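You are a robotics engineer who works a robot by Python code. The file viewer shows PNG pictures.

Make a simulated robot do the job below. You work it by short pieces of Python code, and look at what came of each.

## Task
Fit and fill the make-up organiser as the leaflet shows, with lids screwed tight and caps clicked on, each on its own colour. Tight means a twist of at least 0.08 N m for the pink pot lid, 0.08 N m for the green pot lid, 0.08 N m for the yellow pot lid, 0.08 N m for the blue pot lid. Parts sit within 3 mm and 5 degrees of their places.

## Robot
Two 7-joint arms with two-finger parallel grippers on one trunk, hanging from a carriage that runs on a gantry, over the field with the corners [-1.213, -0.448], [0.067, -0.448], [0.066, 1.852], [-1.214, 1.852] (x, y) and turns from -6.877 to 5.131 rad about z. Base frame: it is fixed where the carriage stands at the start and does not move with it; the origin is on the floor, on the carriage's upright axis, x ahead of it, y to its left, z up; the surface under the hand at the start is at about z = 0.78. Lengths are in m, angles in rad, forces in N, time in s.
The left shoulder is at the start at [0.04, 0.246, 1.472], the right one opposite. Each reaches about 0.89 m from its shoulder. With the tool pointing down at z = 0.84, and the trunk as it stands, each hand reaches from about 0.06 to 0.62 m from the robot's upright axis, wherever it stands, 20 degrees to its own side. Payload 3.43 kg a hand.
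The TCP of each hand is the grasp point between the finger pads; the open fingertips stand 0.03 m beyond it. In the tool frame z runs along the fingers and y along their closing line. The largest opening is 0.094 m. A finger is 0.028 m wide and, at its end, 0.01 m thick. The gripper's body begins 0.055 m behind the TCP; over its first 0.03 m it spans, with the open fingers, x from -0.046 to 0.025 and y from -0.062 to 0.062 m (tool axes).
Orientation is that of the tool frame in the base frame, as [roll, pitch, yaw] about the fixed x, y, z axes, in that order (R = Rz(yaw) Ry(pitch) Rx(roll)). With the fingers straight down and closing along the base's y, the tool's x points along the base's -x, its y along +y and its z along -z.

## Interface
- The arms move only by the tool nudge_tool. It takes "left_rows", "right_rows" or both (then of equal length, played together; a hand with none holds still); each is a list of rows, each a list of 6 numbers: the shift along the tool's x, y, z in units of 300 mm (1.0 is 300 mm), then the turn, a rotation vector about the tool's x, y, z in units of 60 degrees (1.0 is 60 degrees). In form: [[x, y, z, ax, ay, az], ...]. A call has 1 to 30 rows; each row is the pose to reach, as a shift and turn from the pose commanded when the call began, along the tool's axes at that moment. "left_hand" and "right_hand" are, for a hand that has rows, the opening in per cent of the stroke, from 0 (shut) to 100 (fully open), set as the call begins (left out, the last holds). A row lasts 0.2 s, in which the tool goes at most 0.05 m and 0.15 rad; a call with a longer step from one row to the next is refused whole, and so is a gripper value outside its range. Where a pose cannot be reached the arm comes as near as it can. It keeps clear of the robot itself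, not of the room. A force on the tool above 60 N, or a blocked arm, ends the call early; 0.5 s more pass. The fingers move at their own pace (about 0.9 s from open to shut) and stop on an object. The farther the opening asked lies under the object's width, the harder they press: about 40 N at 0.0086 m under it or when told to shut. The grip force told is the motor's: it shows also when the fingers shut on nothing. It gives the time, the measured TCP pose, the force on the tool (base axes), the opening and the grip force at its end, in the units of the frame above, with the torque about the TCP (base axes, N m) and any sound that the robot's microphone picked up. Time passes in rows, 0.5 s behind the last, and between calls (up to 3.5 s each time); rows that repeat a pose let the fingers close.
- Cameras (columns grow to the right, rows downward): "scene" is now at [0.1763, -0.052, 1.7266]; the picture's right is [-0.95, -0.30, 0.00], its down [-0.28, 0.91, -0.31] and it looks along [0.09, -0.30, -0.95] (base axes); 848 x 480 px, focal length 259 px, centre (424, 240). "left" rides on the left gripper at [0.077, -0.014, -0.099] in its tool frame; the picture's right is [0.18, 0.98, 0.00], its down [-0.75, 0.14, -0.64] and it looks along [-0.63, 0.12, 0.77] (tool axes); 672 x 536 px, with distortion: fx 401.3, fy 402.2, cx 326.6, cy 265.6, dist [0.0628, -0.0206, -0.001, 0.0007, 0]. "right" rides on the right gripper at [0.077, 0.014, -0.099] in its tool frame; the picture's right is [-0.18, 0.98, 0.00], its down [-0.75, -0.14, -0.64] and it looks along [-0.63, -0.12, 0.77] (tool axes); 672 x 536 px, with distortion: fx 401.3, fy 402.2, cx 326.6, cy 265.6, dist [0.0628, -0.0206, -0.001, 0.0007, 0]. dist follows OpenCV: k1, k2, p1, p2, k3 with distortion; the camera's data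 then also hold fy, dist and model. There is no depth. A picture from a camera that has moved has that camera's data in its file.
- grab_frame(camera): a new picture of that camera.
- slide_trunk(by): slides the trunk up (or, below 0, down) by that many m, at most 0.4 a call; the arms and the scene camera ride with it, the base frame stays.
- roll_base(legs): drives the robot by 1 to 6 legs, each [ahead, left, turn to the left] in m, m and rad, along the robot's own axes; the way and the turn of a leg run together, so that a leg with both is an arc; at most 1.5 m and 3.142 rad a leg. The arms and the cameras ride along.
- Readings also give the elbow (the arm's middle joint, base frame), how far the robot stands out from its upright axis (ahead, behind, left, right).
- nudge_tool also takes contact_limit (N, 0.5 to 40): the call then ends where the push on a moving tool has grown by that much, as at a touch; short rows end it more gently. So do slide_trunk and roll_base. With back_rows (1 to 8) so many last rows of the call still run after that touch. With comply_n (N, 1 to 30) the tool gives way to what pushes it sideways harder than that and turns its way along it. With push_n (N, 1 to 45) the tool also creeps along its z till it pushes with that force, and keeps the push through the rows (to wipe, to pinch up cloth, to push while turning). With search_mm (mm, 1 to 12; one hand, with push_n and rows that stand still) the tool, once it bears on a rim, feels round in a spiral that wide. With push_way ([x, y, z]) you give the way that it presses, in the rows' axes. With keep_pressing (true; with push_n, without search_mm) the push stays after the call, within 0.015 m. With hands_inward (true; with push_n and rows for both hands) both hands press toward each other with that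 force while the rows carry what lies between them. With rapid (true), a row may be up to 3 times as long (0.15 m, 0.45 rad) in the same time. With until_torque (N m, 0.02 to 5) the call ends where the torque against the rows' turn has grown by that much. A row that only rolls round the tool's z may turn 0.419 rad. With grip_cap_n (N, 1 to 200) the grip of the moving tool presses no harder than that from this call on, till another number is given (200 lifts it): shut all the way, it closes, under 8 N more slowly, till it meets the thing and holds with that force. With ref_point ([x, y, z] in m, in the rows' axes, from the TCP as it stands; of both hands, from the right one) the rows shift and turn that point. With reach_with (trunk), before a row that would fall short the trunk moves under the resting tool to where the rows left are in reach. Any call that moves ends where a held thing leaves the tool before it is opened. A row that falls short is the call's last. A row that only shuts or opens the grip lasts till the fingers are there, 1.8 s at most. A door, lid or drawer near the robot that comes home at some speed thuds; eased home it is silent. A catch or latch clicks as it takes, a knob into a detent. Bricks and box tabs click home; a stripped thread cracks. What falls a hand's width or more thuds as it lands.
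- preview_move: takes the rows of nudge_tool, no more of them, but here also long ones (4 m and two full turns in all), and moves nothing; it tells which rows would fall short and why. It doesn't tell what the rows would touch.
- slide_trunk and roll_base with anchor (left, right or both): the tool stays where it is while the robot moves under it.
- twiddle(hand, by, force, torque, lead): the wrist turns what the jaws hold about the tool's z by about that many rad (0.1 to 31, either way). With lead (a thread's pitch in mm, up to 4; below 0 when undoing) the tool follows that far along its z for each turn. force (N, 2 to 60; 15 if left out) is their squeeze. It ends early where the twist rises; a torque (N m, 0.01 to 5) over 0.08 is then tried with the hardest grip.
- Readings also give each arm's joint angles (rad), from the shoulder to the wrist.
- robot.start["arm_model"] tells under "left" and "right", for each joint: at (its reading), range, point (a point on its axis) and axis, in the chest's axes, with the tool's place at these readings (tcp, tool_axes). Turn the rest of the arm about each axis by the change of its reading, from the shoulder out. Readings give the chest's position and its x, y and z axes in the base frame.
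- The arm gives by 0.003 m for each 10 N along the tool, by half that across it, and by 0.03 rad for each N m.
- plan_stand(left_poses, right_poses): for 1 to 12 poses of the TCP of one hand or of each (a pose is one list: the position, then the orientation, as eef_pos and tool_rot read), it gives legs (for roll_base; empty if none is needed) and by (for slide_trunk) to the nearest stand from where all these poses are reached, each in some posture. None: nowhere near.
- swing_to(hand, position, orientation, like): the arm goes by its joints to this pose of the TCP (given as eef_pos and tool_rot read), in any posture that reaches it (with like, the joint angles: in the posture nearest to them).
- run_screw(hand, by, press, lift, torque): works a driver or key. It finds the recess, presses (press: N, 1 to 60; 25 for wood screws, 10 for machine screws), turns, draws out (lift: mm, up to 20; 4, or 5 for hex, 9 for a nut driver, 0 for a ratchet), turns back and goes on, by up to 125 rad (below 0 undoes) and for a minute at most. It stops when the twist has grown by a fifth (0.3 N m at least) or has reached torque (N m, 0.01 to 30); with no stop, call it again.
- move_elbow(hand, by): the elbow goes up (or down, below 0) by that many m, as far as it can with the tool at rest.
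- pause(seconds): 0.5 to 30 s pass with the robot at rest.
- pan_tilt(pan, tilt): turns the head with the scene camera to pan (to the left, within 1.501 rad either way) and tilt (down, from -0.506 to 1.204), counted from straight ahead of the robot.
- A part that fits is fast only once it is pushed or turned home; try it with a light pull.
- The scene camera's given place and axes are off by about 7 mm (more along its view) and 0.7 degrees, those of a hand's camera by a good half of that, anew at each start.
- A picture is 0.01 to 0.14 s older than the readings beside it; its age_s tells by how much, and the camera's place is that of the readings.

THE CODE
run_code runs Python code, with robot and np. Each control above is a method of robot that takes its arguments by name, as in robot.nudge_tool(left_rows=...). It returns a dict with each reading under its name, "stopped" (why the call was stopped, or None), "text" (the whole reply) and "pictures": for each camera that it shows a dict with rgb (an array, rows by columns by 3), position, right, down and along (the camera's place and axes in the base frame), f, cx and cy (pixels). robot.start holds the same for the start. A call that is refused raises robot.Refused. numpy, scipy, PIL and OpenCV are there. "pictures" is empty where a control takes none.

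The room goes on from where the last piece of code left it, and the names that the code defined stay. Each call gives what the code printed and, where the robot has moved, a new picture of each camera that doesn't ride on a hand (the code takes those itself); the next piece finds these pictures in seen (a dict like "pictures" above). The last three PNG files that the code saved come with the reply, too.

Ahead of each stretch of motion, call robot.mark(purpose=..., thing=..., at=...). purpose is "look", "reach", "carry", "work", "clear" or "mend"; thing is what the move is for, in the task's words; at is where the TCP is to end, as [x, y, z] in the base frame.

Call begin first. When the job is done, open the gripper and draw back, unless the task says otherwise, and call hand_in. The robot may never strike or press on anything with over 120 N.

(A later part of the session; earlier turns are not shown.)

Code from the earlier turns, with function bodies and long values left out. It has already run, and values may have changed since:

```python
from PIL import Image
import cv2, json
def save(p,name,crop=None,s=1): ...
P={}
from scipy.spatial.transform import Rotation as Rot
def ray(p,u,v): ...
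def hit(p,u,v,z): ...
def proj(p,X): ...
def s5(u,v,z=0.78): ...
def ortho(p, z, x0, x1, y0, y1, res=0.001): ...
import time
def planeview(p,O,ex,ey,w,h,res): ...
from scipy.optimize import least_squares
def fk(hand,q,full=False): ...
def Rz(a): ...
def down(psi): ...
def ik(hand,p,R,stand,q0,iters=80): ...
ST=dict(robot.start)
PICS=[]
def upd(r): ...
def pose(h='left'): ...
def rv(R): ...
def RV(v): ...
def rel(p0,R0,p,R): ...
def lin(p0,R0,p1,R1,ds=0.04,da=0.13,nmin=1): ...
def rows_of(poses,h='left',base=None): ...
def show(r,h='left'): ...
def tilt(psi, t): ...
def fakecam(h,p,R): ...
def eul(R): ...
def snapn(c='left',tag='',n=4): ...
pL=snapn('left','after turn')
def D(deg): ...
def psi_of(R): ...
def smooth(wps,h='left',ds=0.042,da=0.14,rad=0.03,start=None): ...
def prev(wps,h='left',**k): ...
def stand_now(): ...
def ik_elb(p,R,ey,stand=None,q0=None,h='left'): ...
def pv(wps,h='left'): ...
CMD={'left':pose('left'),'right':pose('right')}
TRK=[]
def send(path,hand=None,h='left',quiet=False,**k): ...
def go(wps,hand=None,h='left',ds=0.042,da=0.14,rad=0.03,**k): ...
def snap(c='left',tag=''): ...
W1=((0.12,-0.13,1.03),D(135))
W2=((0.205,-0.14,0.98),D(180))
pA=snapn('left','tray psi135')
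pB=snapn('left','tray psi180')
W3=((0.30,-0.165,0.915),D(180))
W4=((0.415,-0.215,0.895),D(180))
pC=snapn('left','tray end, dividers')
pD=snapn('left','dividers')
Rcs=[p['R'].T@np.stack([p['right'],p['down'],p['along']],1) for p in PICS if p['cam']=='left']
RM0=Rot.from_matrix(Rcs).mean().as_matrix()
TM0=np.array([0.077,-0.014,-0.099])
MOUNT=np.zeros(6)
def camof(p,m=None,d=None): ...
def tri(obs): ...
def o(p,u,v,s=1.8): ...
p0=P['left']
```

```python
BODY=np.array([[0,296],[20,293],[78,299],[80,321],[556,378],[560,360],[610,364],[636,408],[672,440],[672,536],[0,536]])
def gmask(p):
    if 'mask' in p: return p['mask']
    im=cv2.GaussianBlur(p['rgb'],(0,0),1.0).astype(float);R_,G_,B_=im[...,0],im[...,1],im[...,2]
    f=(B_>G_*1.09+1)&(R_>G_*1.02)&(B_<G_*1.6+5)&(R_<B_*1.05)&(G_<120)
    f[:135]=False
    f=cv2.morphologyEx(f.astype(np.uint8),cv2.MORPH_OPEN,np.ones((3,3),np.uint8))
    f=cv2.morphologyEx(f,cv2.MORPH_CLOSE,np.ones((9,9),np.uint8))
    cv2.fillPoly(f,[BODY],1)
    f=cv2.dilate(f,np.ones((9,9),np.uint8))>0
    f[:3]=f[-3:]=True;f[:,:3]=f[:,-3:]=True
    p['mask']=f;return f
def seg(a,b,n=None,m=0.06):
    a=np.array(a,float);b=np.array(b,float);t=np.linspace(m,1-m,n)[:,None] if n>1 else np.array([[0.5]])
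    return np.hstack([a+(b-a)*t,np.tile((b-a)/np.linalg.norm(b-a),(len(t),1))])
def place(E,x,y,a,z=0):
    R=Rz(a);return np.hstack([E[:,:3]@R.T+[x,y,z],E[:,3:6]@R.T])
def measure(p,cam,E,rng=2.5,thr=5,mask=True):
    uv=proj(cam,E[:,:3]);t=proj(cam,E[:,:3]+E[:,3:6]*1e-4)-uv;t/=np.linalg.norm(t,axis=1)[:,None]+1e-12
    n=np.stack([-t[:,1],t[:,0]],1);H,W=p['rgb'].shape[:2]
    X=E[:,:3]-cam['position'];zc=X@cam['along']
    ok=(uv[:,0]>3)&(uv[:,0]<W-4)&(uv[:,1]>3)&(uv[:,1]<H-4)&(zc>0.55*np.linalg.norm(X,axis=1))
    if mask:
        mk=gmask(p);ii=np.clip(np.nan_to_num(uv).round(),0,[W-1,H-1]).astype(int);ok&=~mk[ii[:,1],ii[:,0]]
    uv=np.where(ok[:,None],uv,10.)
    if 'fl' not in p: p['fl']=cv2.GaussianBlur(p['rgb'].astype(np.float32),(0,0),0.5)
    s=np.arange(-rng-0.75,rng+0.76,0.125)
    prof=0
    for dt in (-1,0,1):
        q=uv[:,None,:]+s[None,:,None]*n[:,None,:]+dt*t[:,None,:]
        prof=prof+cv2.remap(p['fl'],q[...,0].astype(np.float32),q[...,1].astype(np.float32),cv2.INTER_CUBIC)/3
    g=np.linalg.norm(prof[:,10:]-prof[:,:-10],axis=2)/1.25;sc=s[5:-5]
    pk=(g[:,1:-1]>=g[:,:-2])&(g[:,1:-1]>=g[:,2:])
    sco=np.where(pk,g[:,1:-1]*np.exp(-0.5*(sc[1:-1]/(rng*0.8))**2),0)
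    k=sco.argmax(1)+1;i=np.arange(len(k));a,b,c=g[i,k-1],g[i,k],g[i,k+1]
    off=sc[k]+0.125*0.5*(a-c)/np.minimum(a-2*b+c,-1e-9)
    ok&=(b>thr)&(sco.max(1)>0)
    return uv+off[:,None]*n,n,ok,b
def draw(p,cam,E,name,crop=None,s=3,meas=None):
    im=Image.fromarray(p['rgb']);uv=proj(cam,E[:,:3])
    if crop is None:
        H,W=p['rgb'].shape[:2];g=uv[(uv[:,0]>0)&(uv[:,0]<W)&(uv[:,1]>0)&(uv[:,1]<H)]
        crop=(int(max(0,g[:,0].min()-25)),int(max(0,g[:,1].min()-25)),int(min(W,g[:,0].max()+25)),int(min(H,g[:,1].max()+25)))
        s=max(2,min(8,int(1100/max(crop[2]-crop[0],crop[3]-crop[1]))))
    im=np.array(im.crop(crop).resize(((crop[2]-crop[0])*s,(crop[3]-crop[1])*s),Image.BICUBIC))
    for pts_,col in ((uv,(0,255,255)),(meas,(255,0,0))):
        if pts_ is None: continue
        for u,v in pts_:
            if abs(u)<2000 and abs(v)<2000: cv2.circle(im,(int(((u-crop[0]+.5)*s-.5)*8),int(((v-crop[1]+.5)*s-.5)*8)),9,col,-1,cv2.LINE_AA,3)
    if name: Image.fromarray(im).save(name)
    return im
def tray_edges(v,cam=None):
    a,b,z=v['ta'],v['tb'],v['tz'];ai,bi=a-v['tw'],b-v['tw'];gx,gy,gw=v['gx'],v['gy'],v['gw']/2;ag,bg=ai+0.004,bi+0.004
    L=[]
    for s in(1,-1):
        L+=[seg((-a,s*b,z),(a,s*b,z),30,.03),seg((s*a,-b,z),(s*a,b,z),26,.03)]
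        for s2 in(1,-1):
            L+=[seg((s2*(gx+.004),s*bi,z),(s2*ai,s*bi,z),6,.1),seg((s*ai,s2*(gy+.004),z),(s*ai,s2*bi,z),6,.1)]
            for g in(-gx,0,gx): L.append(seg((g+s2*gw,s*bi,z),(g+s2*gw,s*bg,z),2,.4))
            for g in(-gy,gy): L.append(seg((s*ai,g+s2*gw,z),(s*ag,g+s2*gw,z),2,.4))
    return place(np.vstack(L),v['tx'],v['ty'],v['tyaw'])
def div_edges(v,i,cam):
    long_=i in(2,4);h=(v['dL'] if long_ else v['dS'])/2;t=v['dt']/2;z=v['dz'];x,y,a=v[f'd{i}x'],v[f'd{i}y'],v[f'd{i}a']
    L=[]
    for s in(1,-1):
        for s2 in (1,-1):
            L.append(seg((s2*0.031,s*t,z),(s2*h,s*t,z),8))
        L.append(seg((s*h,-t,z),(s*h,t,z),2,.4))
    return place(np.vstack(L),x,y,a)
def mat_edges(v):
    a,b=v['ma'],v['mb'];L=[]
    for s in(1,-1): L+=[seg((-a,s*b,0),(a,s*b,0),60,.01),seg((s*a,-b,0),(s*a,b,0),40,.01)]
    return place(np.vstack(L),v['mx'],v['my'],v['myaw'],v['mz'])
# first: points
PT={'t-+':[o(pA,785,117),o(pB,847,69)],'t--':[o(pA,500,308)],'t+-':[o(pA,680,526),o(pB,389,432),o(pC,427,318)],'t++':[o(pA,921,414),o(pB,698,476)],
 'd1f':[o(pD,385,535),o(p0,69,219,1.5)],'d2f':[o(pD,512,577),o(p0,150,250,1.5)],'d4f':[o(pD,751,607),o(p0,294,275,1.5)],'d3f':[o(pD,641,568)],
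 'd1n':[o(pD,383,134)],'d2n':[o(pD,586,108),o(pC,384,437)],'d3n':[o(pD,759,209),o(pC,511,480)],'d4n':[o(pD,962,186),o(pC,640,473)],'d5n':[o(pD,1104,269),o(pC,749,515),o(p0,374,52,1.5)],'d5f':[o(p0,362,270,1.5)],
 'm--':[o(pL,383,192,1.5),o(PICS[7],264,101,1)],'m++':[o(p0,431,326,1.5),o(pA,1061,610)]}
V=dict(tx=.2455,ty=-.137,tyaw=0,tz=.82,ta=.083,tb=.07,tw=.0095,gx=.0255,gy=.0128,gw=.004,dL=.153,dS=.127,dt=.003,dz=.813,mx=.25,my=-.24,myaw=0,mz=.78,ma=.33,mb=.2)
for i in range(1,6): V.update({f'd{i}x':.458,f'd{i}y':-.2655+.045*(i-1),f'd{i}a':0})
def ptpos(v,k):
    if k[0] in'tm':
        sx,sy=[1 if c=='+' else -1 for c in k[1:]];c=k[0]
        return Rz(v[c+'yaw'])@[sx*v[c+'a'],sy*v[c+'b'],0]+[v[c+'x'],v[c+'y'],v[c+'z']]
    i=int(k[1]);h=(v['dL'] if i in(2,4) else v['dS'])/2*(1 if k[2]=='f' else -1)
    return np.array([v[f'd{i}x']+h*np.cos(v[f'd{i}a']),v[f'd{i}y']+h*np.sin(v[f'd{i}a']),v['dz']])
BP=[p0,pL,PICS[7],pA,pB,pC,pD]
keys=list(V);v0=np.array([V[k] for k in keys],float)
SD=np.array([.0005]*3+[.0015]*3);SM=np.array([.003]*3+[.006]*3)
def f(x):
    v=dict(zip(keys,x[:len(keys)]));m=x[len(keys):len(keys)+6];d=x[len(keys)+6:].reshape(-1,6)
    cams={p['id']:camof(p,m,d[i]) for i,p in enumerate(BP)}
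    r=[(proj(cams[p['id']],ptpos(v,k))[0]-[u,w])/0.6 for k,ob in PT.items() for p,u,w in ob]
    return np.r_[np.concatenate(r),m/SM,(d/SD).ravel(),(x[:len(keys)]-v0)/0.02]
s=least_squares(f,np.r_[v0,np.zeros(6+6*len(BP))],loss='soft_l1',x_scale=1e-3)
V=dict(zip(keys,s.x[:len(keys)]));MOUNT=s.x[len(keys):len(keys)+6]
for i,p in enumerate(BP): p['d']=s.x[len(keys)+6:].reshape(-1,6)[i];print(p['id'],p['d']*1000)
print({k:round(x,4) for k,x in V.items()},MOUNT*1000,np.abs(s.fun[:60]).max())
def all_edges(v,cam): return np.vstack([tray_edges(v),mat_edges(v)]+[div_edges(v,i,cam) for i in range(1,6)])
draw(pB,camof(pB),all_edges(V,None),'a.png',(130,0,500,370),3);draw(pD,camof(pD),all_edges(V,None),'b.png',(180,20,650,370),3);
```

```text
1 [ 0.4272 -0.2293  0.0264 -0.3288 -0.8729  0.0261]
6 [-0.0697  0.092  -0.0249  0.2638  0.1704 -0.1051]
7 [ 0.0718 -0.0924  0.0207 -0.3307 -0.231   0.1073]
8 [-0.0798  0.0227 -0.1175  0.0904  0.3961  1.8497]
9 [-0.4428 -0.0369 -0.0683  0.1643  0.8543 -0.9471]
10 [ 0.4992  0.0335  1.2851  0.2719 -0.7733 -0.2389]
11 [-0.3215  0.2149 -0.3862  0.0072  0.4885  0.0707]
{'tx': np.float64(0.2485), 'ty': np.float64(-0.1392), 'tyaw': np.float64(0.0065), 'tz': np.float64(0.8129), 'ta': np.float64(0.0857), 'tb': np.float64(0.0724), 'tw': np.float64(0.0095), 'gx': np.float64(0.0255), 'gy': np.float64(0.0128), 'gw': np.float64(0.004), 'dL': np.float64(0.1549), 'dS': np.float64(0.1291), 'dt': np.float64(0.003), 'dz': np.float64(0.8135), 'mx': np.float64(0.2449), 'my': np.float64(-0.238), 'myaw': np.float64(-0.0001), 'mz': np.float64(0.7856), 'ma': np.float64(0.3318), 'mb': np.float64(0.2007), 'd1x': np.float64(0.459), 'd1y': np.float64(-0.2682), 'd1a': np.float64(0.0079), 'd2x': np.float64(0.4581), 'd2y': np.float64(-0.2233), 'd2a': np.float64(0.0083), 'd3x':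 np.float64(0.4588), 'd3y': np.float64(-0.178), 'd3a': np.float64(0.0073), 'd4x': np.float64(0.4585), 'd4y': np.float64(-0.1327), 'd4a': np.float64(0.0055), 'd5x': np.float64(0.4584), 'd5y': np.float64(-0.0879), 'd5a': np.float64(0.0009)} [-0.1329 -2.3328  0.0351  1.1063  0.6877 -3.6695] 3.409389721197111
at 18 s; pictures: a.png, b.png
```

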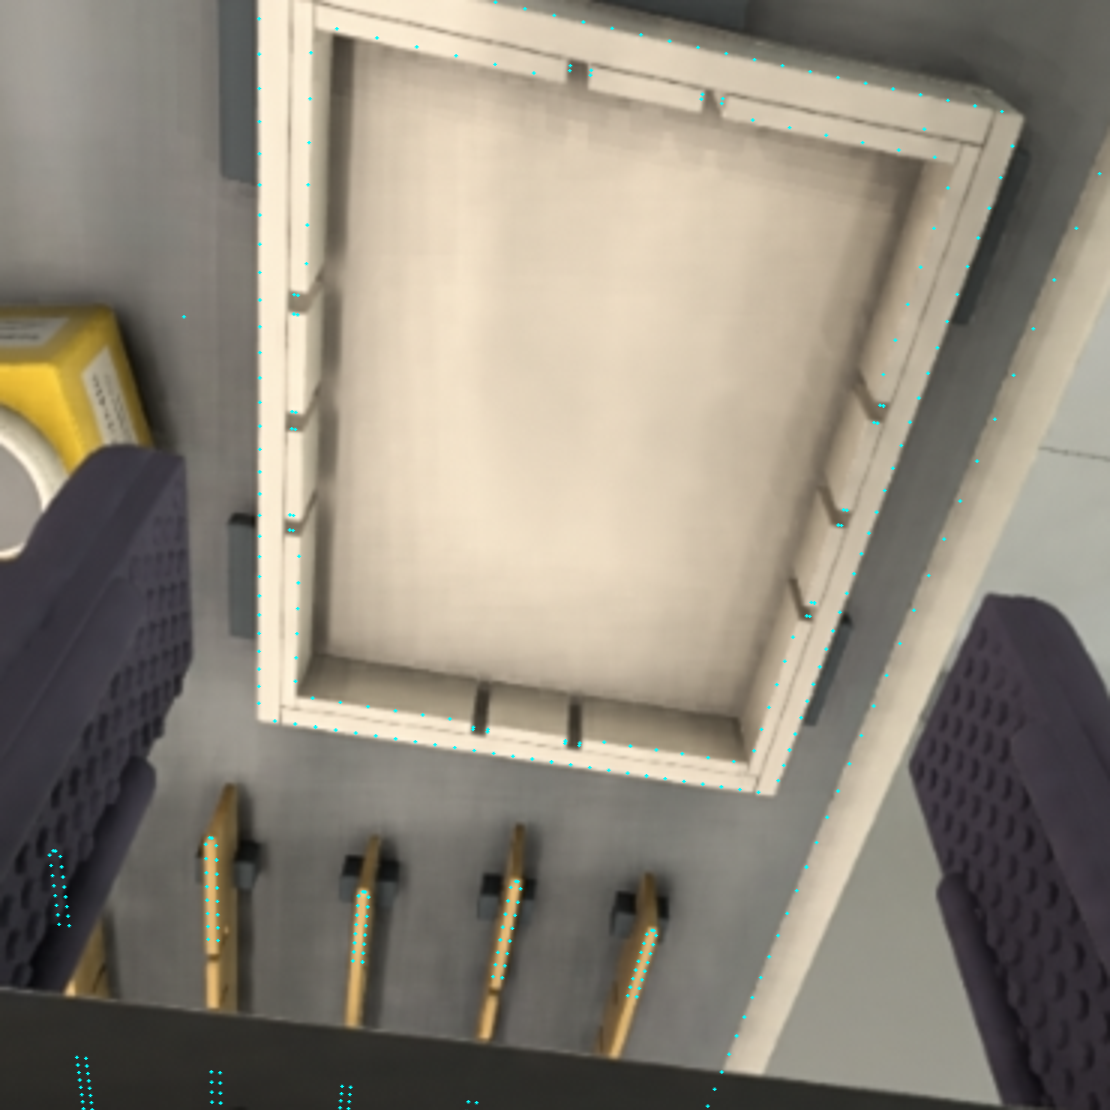

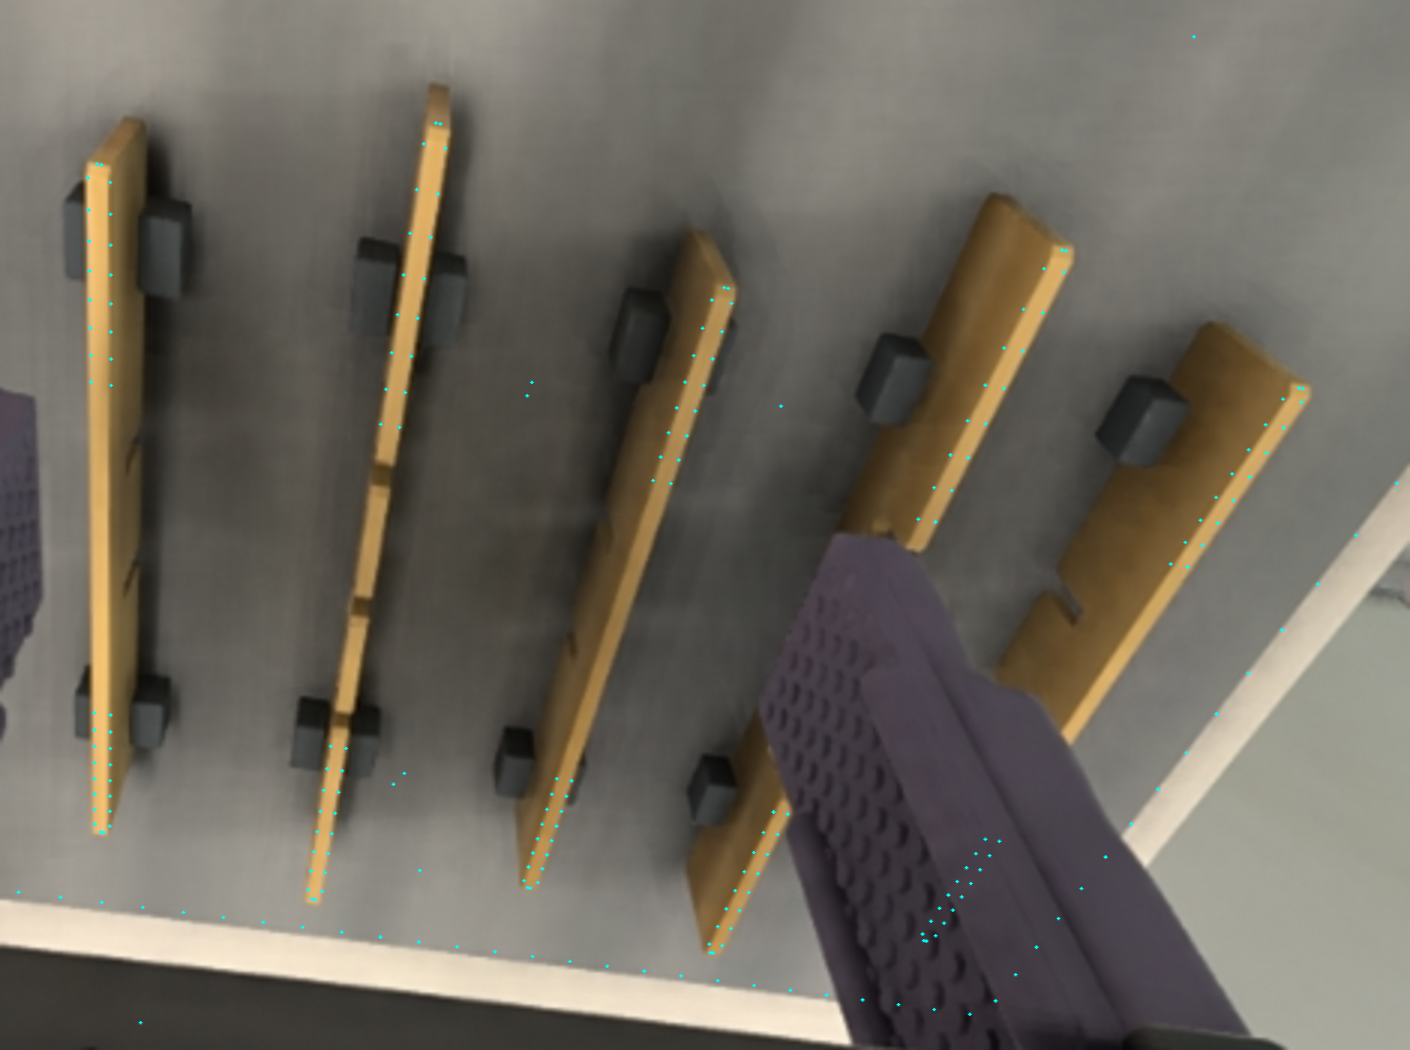

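```python
for p in PICS:
    if p['cam']=='left':
        Rc=np.stack([p['right'],p['down'],p['along']],1)
        print(p['id'],((p['position']-p['tcp']-p['R']@[0.0765,-0.0141,-0.1013])*1000).round(2),(rv(Rc@(p['R']@RM0).T)*1000).round(2))
def bundle(pics,efn,V,keys,rngs=(4,2.5,1.5,1.5),free_mount=True,sig=0.35,prior=0.02,extra=None,verbose=True):
    global MOUNT
    V=dict(V);nk=len(keys);v0=np.array([V[k] for k in keys],float)
    x=np.r_[v0,MOUNT,np.concatenate([p.get('d',np.zeros(6)) for p in pics])]
    M0=MOUNT.copy()
    def unpack(x):
        v=dict(V);v.update(zip(keys,x[:nk]));return v,x[nk:nk+6],x[nk+6:].reshape(-1,6)
    for rng in rngs:
        v,m,d=unpack(x);ME=[]
        for i,p in enumerate(pics):
            c=camof(p,m,d[i]);E=efn(v,c,p);q,n,ok,b=measure(p,c,E,rng);ME.append((q[ok],n[ok],ok,np.clip(b[ok]/15,0.3,1)))
        def rp(i,v,m,di):
            p=pics[i];c=camof(p,m,di);q,n,ok,w=ME[i]
            return ((proj(c,efn(v,c,p)[ok,:3])-q)*n).sum(1)*w/sig if ok.any() else np.zeros(0)
        def pri(x):
            v,m,d=unpack(x)
            return np.r_[(m/SM if free_mount else (m-M0)/1e-6),(d/SD).ravel(),(x[:nk]-v0)/prior,extra(v,m) if extra else []]
        for it in range(4):
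            v,m,d=unpack(x);rs=[rp(i,v,m,d[i]) for i in range(len(pics))];off=np.r_[0,np.cumsum([len(a) for a in rs])]
            r=np.concatenate(rs);J=np.zeros((len(r),len(x)));r2=pri(x);J2=np.zeros((len(r2),len(x)))
            for j in range(len(x)):
                xx=x.copy();xx[j]+=1e-6;v_,m_,d_=unpack(xx);J2[:,j]=(pri(xx)-r2)/1e-6
                if nk<=j<nk+6 and not free_mount: continue
                for i in (range(len(pics)) if j<nk+6 else [(j-nk-6)//6]):
                    J[off[i]:off[i+1],j]=(rp(i,v_,m_,d_[i])-rs[i])/1e-6
            sc=1.0 if rng<2 else 2.5
            w=1/(1+(r/sc)**2)*0.3
            H=J.T@(J*w[:,None])+J2.T@J2;x=x-np.linalg.solve(H,J.T@(w*r)+J2.T@r2)
        if verbose: print(rng,len(r),'med px',np.median(np.abs(r))*sig)
    v,m,d=unpack(x);sd=np.sqrt(np.diag(np.linalg.inv(H)))
    if free_mount: MOUNT=m.copy()
    for i,p in enumerate(pics): p['d']=d[i].copy();p['meas']=ME[i][0]
    if verbose:
        print(' '.join(f"{k}={v[k]*1000:.2f}({sd[j]*1000:.2f})" for j,k in enumerate(keys)))
        if free_mount: print('mount',(m*1000).round(2),(sd[nk:nk+6]*1000).round(2))
        for i,p in enumerate(pics): print(p['id'],len(ME[i][0]),(d[i]*1000).round(2))
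    return v
t0=time.time()
V=bundle(BP,lambda v,c,p:all_edges(v,c),V,list(V));print(time.time()-t0)
draw(pB,camof(pB),all_edges(V,None),'a.png',(130,0,500,370),3,pB['meas']);draw(pC,camof(pC),all_edges(V,None),'b.png',(180,0,650,370),3,pC['meas']);
```

```text
1 [-0.01 -0.39  0.21] [-2.85 -0.79 -0.35]
6 [ 1.73  0.78 -0.28] [-0.67  2.35  0.72]
7 [ 1.73  0.28 -0.88] [-1.06 -0.53  0.25]
8 [-0.51 -0.95 -0.96] [ 1.05 -1.48 -0.23]
9 [ 1.39 -0.32 -0.07] [ 1.33  3.1  -0.89]
10 [ 1.74 -0.14  0.61] [ 0.64  0.25 -0.51]
11 [-2.16 -1.54  1.71] [ 0.65 -0.3   0.98]
4 1232 med px 0.12295491497525214
2.5 1227 med px 0.11026227973096646
1.5 1212 med px 0.09984964738629226
1.5 1220 med px 0.10177796976531278
tx=247.87(0.87) ty=-137.35(0.68) tyaw=4.89(2.34) tz=816.70(2.96) ta=84.62(0.19) tb=71.59(0.16) tw=9.91(0.06) gx=26.04(0.10) gy=13.04(0.08) gw=4.24(0.09) dL=154.96(0.50) dS=128.98(0.42) dt=3.14(0.04) dz=814.33(2.95) mx=245.82(0.63) my=-237.68(0.68) myaw=4.44(2.30) mz=785.67(2.97) ma=333.01(1.00) mb=200.77(0.40) d1x=457.98(1.23) d1y=-266.79(0.95) d1a=6.93(2.79) d2x=457.77(1.17) d2y=-221.69(0.91) d2a=5.49(2.61) d3x=457.44(1.11) d3y=-176.49(0.88) d3a=5.03(2.63) d4x=457.26(1.06) d4y=-131.33(0.86) d4a=4.30(2.61) d5x=457.04(1.03) d5y=-86.18(0.85) d5a=3.04(2.97)
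mount [-0.18 -0.06  0.15  1.28  0.62 -1.92] [0.97 0.75 2.9  1.11 1.29 2.3 ]
1 187 [-0.29  0.3   0.76 -1.07 -0.04 -0.91]
6 42 [-0.12 -0.03  0.03 -0.11  0.39 -0.  ]
7 48 [ 0.12 -0.1   0.02 -0.35 -0.4   0.1 ]
8 274 [-0.11  0.23 -0.61  0.16 -0.02  0.97]
9 291 [ 0.24 -0.05 -0.37  0.41  0.42 -0.81]
10 184 [ 1.14 -0.06  0.63 -0.17 -0.7  -0.15]
11 194 [-0.98 -0.3  -0.46  0.55  0.71  0.92]
34.606525897979736
at 18 s; pictures: a.png, b.png
```

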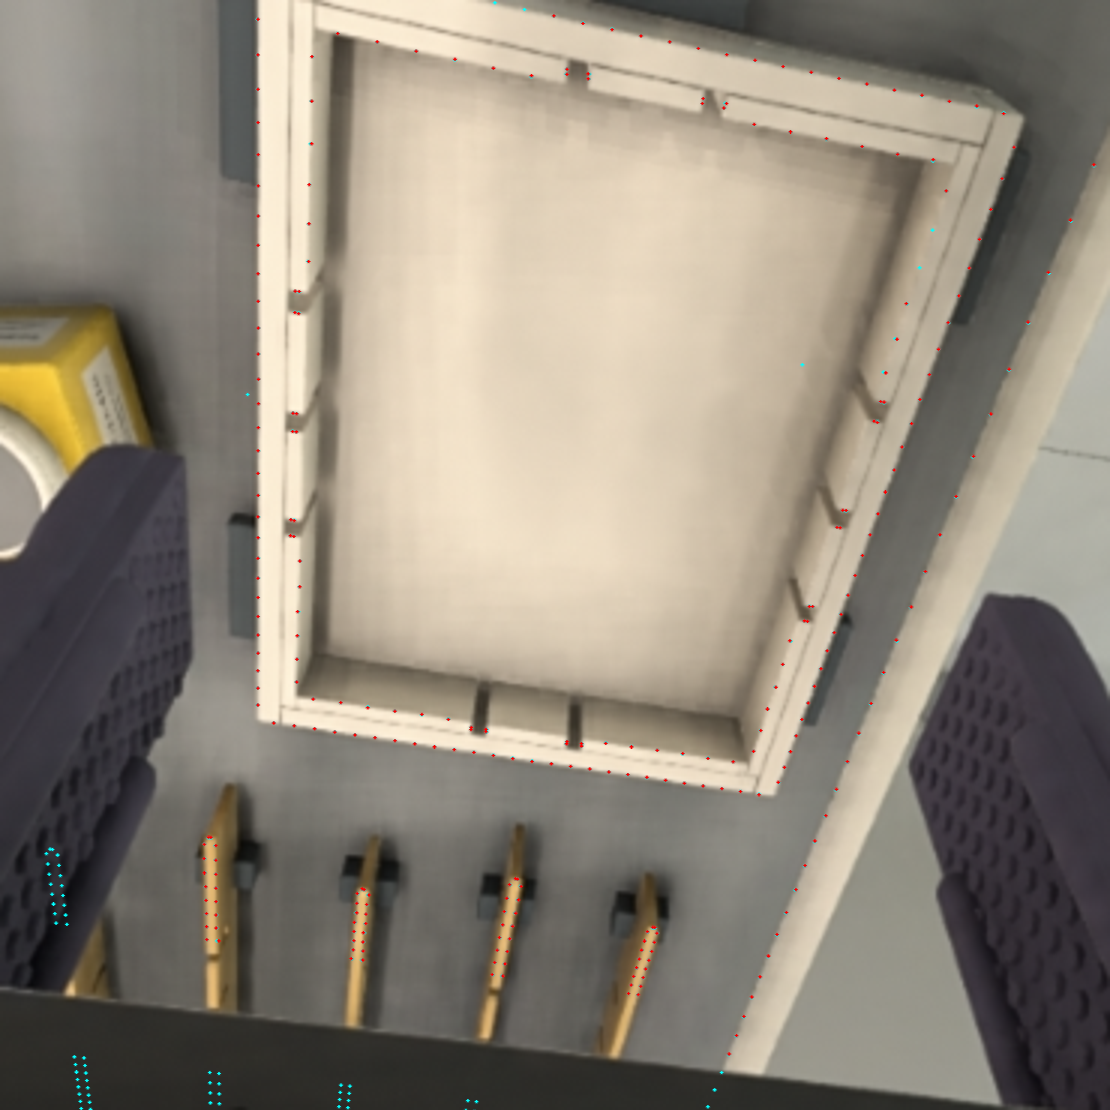

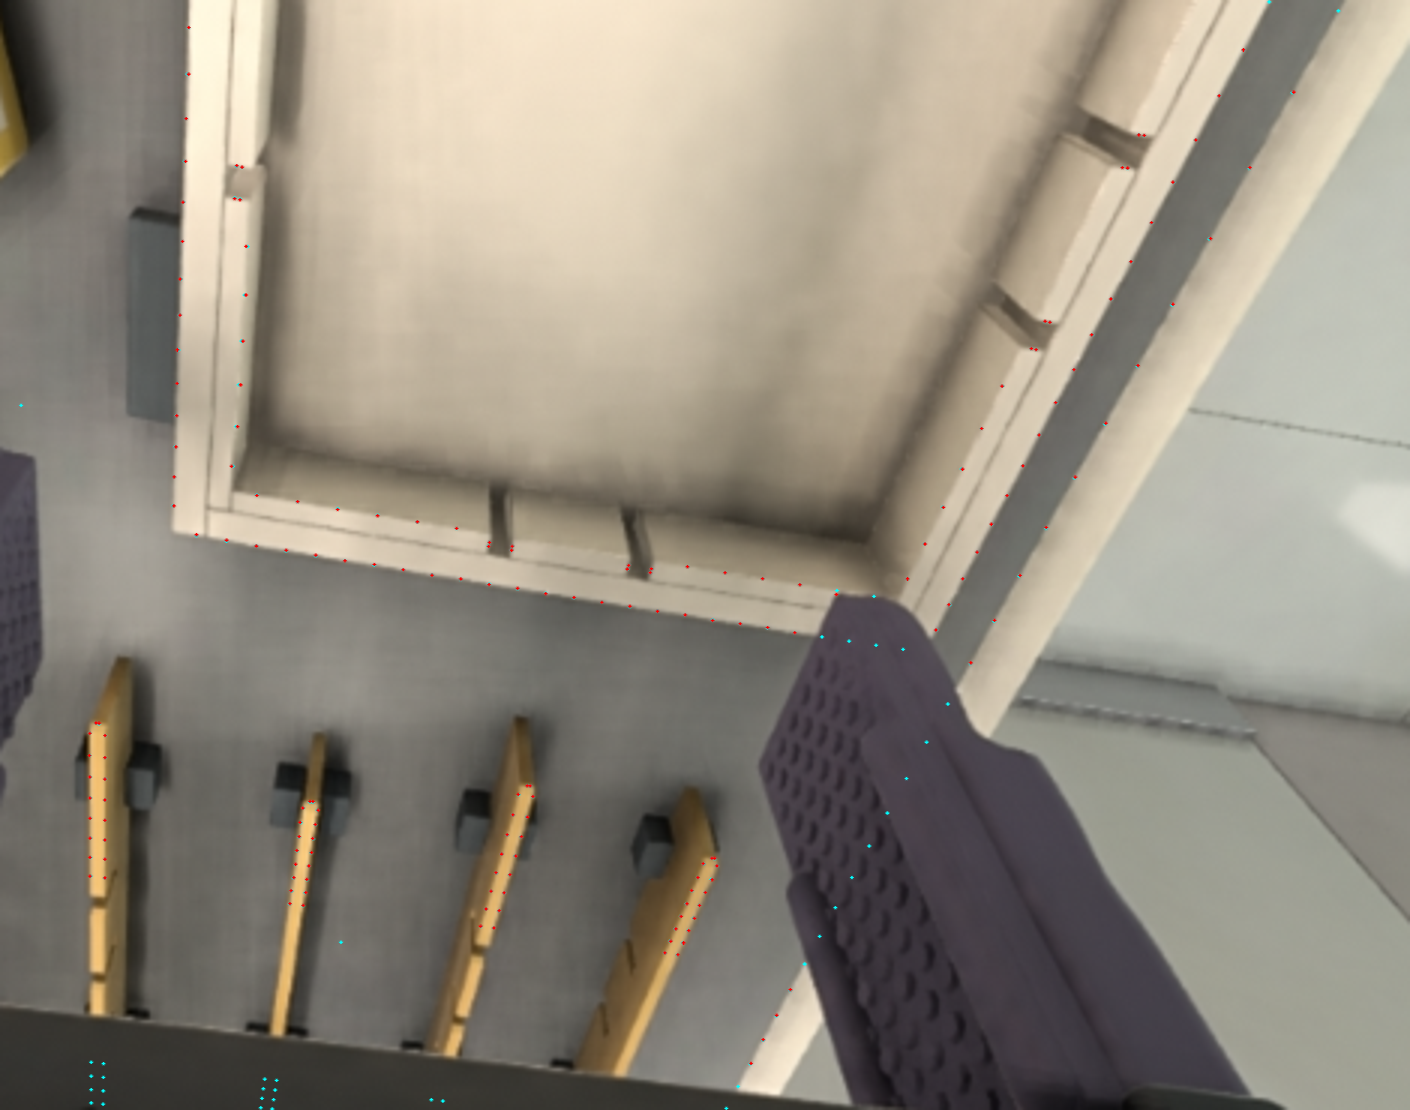

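```python
def toolcam(p,m=None):
    q=dict(p);q['R']=np.eye(3);q['tcp']=np.zeros(3);return camof(q,m,np.zeros(6))
def hitp(c,u,v,n,d0):
    d=ray(c,u,v);o=c['position'];n=np.array(n,float);return o+d*(d0-o@n)/(d@n)
def grid(p,crop,s,name,step=10):
    im=np.array(Image.fromarray(p['rgb'] if isinstance(p,dict) else p).crop(crop).resize(((crop[2]-crop[0])*s,(crop[3]-crop[1])*s),Image.BICUBIC))
    for u in range(-(-crop[0]//step)*step,crop[2],step):
        x=int((u-crop[0]+.5)*s);cv2.line(im,(x,0),(x,8),(255,0,0),1);cv2.putText(im,str(u),(x-12,20),0,0.4,(255,0,0),1)
    for v in range(-(-crop[1]//step)*step,crop[3],step):
        y=int((v-crop[1]+.5)*s);cv2.line(im,(0,y),(8,y),(255,0,0),1);cv2.putText(im,str(v),(10,y+4),0,0.4,(255,0,0),1)
    if name: Image.fromarray(im).save(name)
    return im
c=toolcam(pL)
g=(255*(pL['rgb']/255.)**0.6).astype(np.uint8);c['rgb']=g
a=planeview(c,[0.03,-0.0471,-0.05],[-1,0,0],[0,0,1],0.06,0.09,0.0001)
b=planeview(c,[0.03,0.0471,-0.05],[-1,0,0],[0,0,1],0.06,0.09,0.0001)
for im in(a,b):
    for x in (160,300,440): cv2.line(im,(x,0),(x,900),(255,0,0),1)
    for y in (500,800): cv2.line(im,(0,y),(600,y),(255,0,0),1)
save(np.hstack([a,b]),'a.png')
```

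```text
at 18 s; pictures: a.png
```

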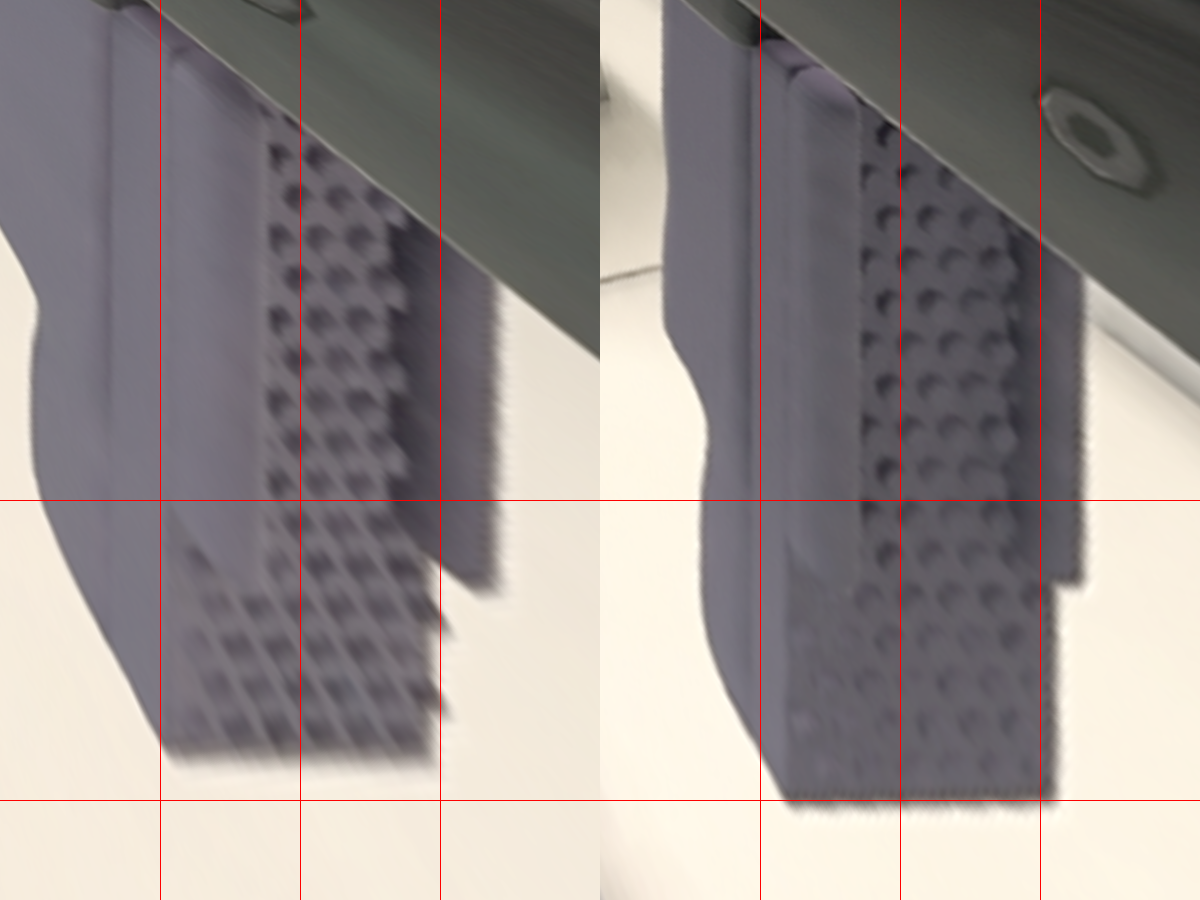

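```python
def truepose(p): return p['tcp']+p['d'][:3],RV(p['d'][3:])@p['R']
def rebase(p,g=1.0,gr=None):
    gr=g if gr is None else gr
    t,R=truepose(p);c,Rc=CMD['left'];dp=t-c;dr=rv(R@Rc.T)
    CMD['left']=(c+g*dp,RV(gr*dr)@Rc)
    print('true',t,'psi %.2f'%psi_of(R),'z',R[:,2],'| true-cmd mm',(dp*1000).round(2),'mrad',(dr*1000).round(1))
def loc(p,efn,V_=None,keys=[],rngs=(5,3,1.5,1.5),**k):
    return bundle([p],efn,V if V_ is None else V_,keys,rngs,free_mount=False,**k)
SD=np.array([.0007]*3+[.0013]*3)
c,Rc=CMD['left'];CMD['left']=(c+[.0005,-.0003,-.0009],RV([-.002,.0055,-.0015])@Rc)
def pct(w): return w/0.0942*100
G=np.array([V['d2x'],V['d2y'],V['dz']-0.014+0.0295]);RG=down(np.pi+V['tyaw'])
print(G)
robot.mark(purpose='reach',thing='long divider',at=G.tolist())
go([(G+[0,0,0.04],RG),(G,RG)],hand=pct(0.022),ds=0.018,rad=0.015)
p=snapn('left','at d2');save(p,'a.png',None,1.8)
def e_divs(ids): return lambda v,c,p:np.vstack([div_edges(v,i,c) for i in ids]+[mat_edges(v)])
loc(p,e_divs([1,2,3,4,5]));rebase(p,0)
draw(p,camof(p),e_divs([1,2,3,4,5])(V,None,p),'b.png',(0,0,672,380),2,p['meas']);
```

```text
[ 0.4578 -0.2217  0.8298]
t 19.2 stop None p [ 0.4598 -0.2213  0.8309] psi -179.51 z [ 0.007   0.0017 -1.    ] F [0.0, 0.1, 0.6] M [0.01, 0.01, 0.07] w 0.0219 gf 0.1 q [-0.353, -0.003, 0.59, 1.358, -0.361, -1.028, 1.463]
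   >> ["left joints allow a turn about the tool's z of: [6.283, -1.222]"]
   meas-cmd mm [2.03 0.39 1.07] mrad [ 1.6 -7.   3.7] chest z 1.5516
5 99 med px 0.17476445654143258
3 99 med px 0.12763492455902967
1.5 99 med px 0.12449865730518779
1.5 99 med px 0.12175149635285618

12 99 [-0.94 -0.43 -0.58 -0.29  0.55 -0.43]
true [ 0.4589 -0.2217  0.8303] psi -179.53 z [ 0.0064  0.0014 -1.    ] | true-cmd mm [ 1.09 -0.04  0.48] mrad [ 1.3 -6.4  3.3]
at 19 s; pictures: scene, a.png, b.png
```

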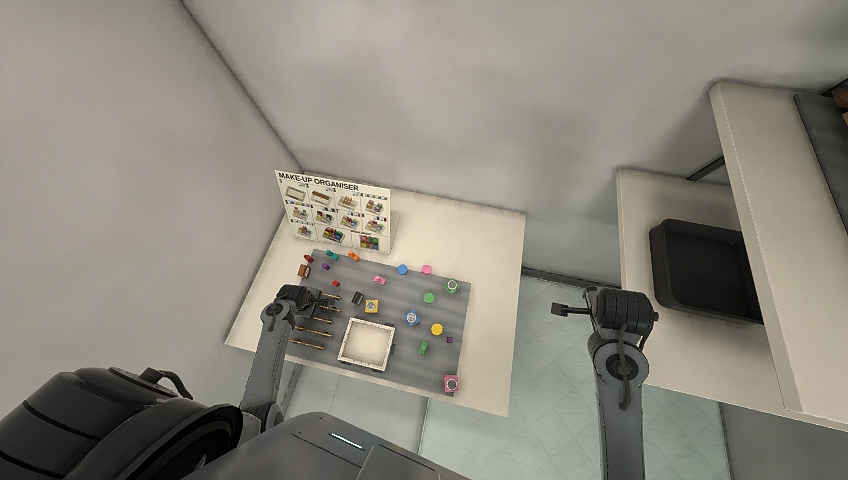

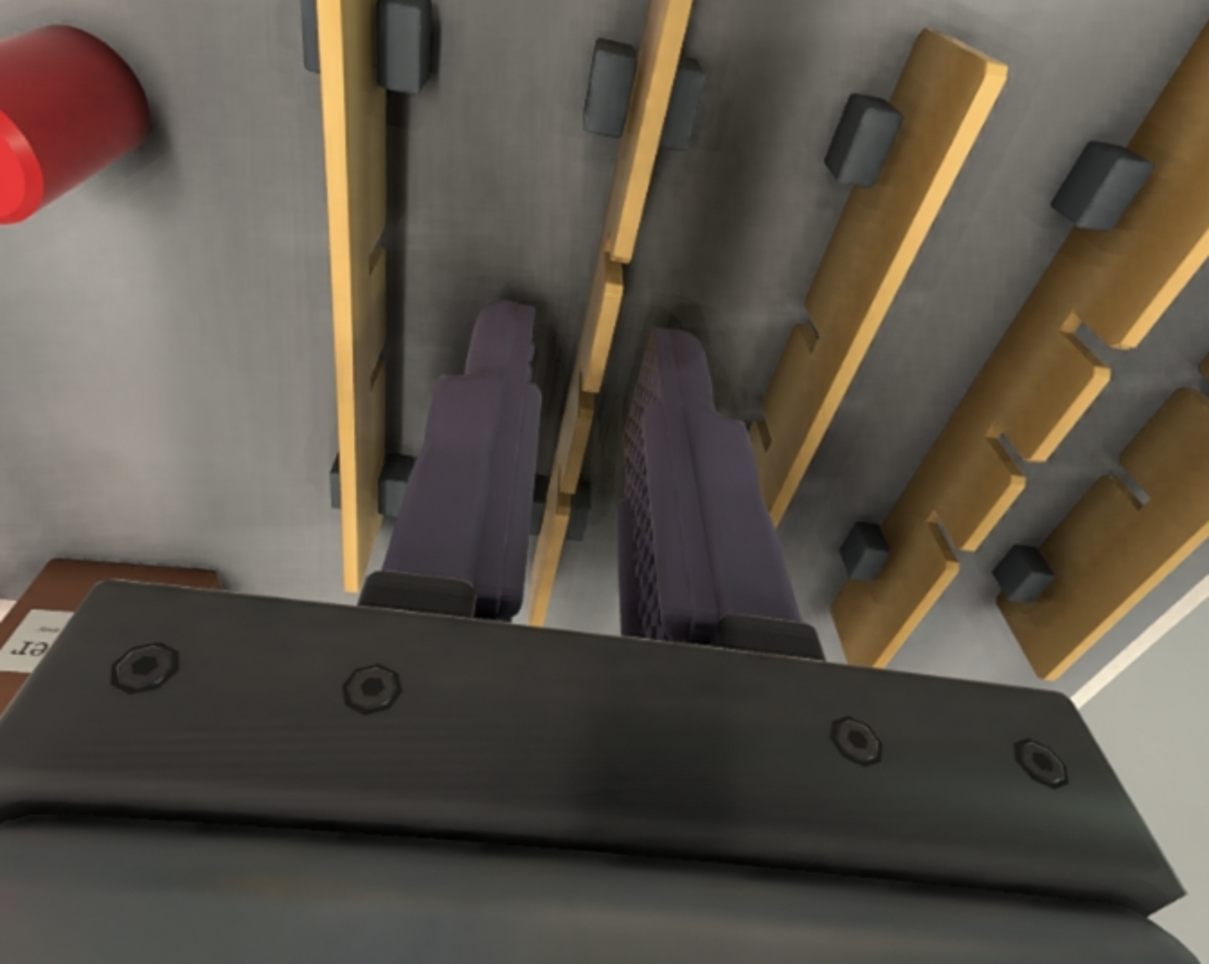

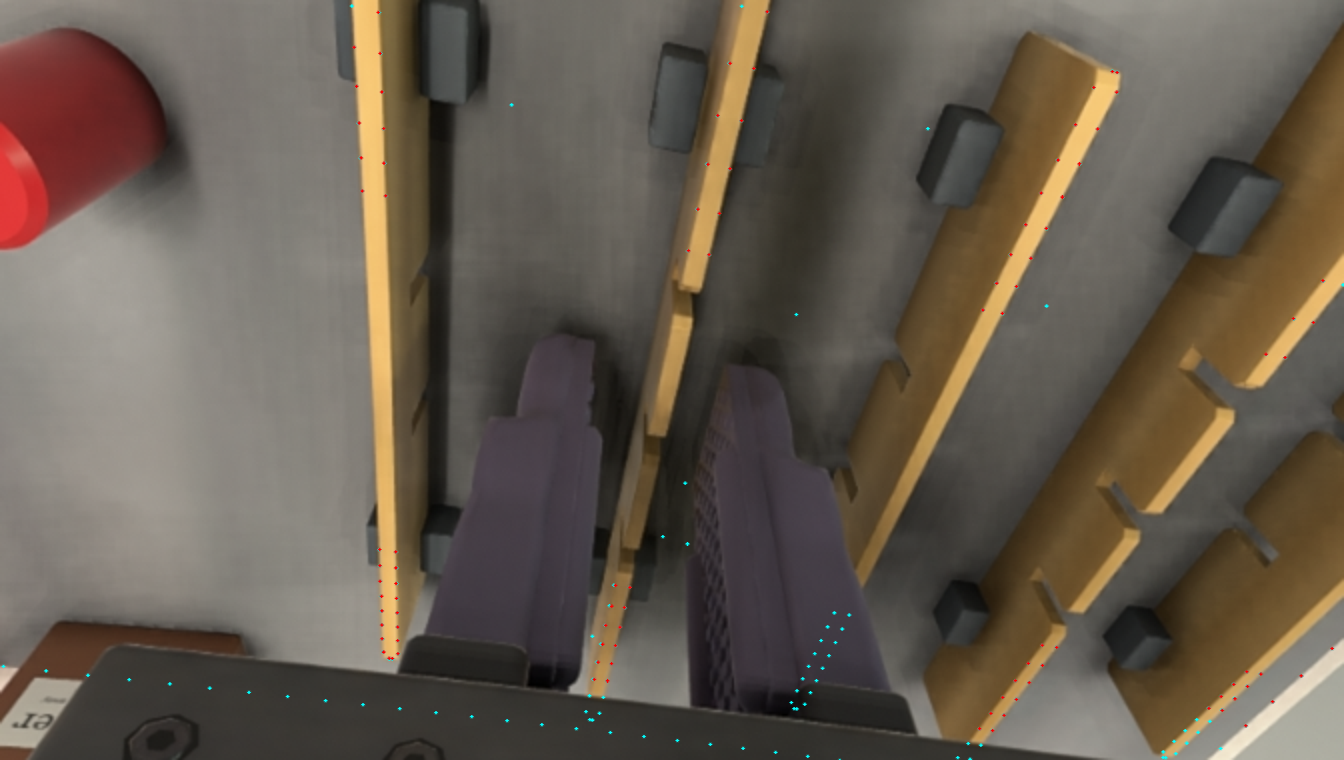

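```python
def grip(w,**k): return send([CMD['left']],hand=pct(w),**k)
grip(0)
p=snapn('left','holding d2');save(p,'a.png',None,1.8)
loc(p,e_divs([1,3,4,5]));rebase(p,0)
```

```text
t 20.0 stop None p [ 0.4596 -0.221   0.8308] psi -179.51 z [ 0.007   0.0017 -1.    ] F [0.2, -0.3, 0.1] M [0.03, -0.04, 0.01] w 0.0023 gf 39.8 q [-0.353, -0.003, 0.59, 1.358, -0.361, -1.028, 1.463]
   >> ["left joints allow a turn about the tool's z of: [6.283, -1.222]"]
   meas-cmd mm [1.83 0.69 0.97] mrad [ 1.6 -7.   3.7] chest z 1.5506
5 90 med px 0.15649334446523988
3 87 med px 0.15046824472250464
1.5 88 med px 0.14029346078809793
1.5 87 med px 0.12383370657865525

13 87 [-0.92 -0.42 -0.38 -0.13  0.52 -0.49]
true [ 0.4587 -0.2214  0.8304] psi -179.54 z [ 0.0065  0.0015 -1.    ] | true-cmd mm [0.9  0.27 0.58] mrad [ 1.5 -6.5  3.2]
at 20 s; pictures: scene, a.png
```

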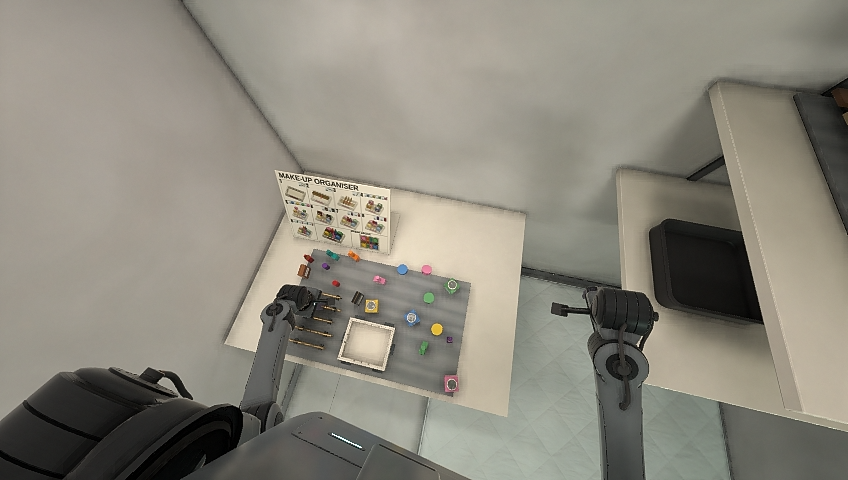

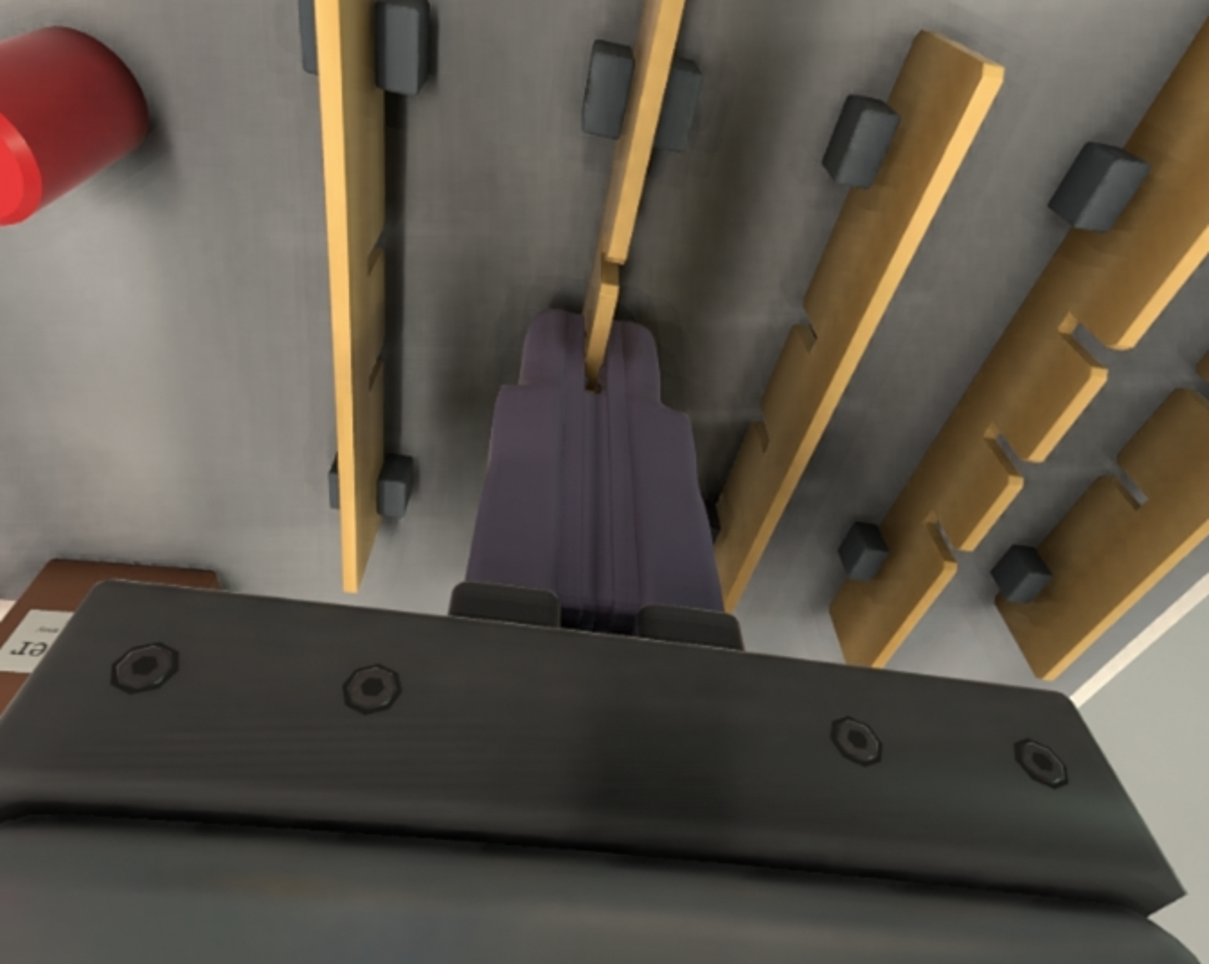

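```python
def objR(o): return RV([o.get('rx',0),o.get('ry',0),0])@Rz(o['a'])
def objE(o,efn,cam):
    R=objR(o);t=np.array([o['x'],o['y'],o['z']]);E=efn(o,R.T@(cam['position']-t))
    return np.hstack([E[:,:3]@R.T+t,E[:,3:6]@R.T])
def fitobj(views,efn,o,pri,rngs=(4,2.5,1.5,1.5),sig=0.35,mask=True,verbose=True,thr=5):
    """views: list of (pic,cam); pri: {key:sigma}; efn(o,campos_local)->edges"""
    o=dict(o);keys=list(pri);x0=np.array([o.get(k,0.) for k in keys],float);x=x0.copy();sg=np.array([pri[k] for k in keys])
    def ob(x): q=dict(o);q.update(zip(keys,x));return q
    for rng in rngs:
        ME=[]
        for p,c in views:
            E=objE(ob(x),efn,c);q,n,ok,b=measure(p,c,np.nan_to_num(E),rng,thr,mask);ok&=~np.isnan(E).any(1)
            ME.append((q[ok],n[ok],ok,np.clip(b[ok]/15,0.3,1)));p['meas']=q[ok]
        def res(x):
            return np.nan_to_num(np.concatenate([((proj(c,objE(ob(x),efn,c)[ok,:3])-q)*n).sum(1)*w/sig for (p,c),(q,n,ok,w) in zip(views,ME) if ok.any()]))
        for it in range(5):
            r=res(x);J=np.stack([(res(x+1e-6*np.eye(len(x))[j])-r)/1e-6 for j in range(len(x))],1);J[np.abs(J).max(1)>1e6]=0
            w=0.3/(1+(r/(1.0 if rng<2 else rng*1.2))**2);H=J.T@(J*w[:,None])+np.diag(1/sg**2)
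            x=x-np.linalg.solve(H,J.T@(w*r)+(x-x0)/sg**2)
    o=ob(x);sd=np.sqrt(np.diag(np.linalg.inv(H)))
    if verbose: print(len(r),'pts med px %.2f in %.2f'%(np.median(np.abs(r))*sig,np.mean(np.abs(r)*sig<0.6)),' '.join(f"{k}={o[k]*1000:.2f}({sd[j]*1000:.2f})" if k!='a' else f"a={np.degrees(o[k]):.2f}deg({np.degrees(sd[j]):.2f})" for j,k in enumerate(keys)))
    return o
def e_long(o,c):
    # origin: middle of the top edge
    h=o['L']/2;t=0.00157;g=0.026;w=0.0021;L=[]
    for s in(1,-1):
        for s2 in(1,-1):
            L+=[seg((s2*(g+w),s*t,0),(s2*h,s*t,0),16),seg((s2*0.015,s*t,0),(s2*(g-w),s*t,0),3,.2),seg((s2*g+s*w,-t,0),(s2*g+s*w,t,0),2,.4)]
        L.append(seg((s*h,-t,0),(s*h,t,0),2,.4))
    return np.vstack(L)
def obj_in_tool(o,T):
    t,R=T;return R.T@(np.array([o['x'],o['y'],o['z']])-t),R.T@objR(o)
def tool_for(oh,p,R):
    Rt=R@oh[1].T;return np.array(p)-Rt@oh[0],Rt
o2=dict(x=V['d2x'],y=V['d2y'],z=V['dz'],a=V['d2a'],L=V['dL'])
cg=camof(p);Tg=truepose(p)
o2=fitobj([(p,cg)],e_long,o2,dict(x=.001,y=.001,a=.01))
draw(p,cg,objE(o2,e_long,cg),'a.png',(280,0,420,230),5,p['meas'])
OH=obj_in_tool(o2,Tg);print(OH[0]*1000,rv(OH[1]@D(180).T.T)*1000)
def tray(x,y,z=0): return Rz(V['tyaw'])@[x,y,0]+[V['tx'],V['ty'],V['tz']+z]
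Ht,HR=tool_for(OH,tray(0,-V['gy'],0.028+0.004),Rz(V['tyaw']));print(Ht)
c,Rc=CMD['left']
robot.mark(purpose='carry',thing='long divider',at=(Ht-[0,0,0.032]).tolist())
go([(c+[0,0,0.047],Rc),(Ht+[0,0,0.013],HR),(Ht,HR)],ds=0.025,rad=0.012)
p=snapn('left','hover d2');save(p,'b.png',None,1.8)
```

```text
34 pts med px 0.22 in 0.97 x=457.89(0.15) y=-221.97(0.12) a=0.58deg(0.15)
[ 0.8895 -0.5695 16.0742] [ 1.4641  6.4783 -1.9682]
[ 0.2487 -0.1498  0.8648]
t 22.9 stop None p [ 0.2487 -0.1493  0.8644] psi -179.51 z [ 0.007   0.0017 -1.    ] F [0.2, 0.3, 1.2] M [0.0, 0.0, -0.01] w 0.0022 gf 40.0 q [-0.667, -0.056, -0.08, 1.695, 0.194, -1.026, 1.573]
   >> ["left joints allow a turn about the tool's z of: [6.283, -0.175]"]
   meas-cmd mm [-0.02  0.54 -0.38] mrad [ 0.1 -0.5  5.7] chest z 1.5518
at 23 s; pictures: scene, a.png, b.png
```

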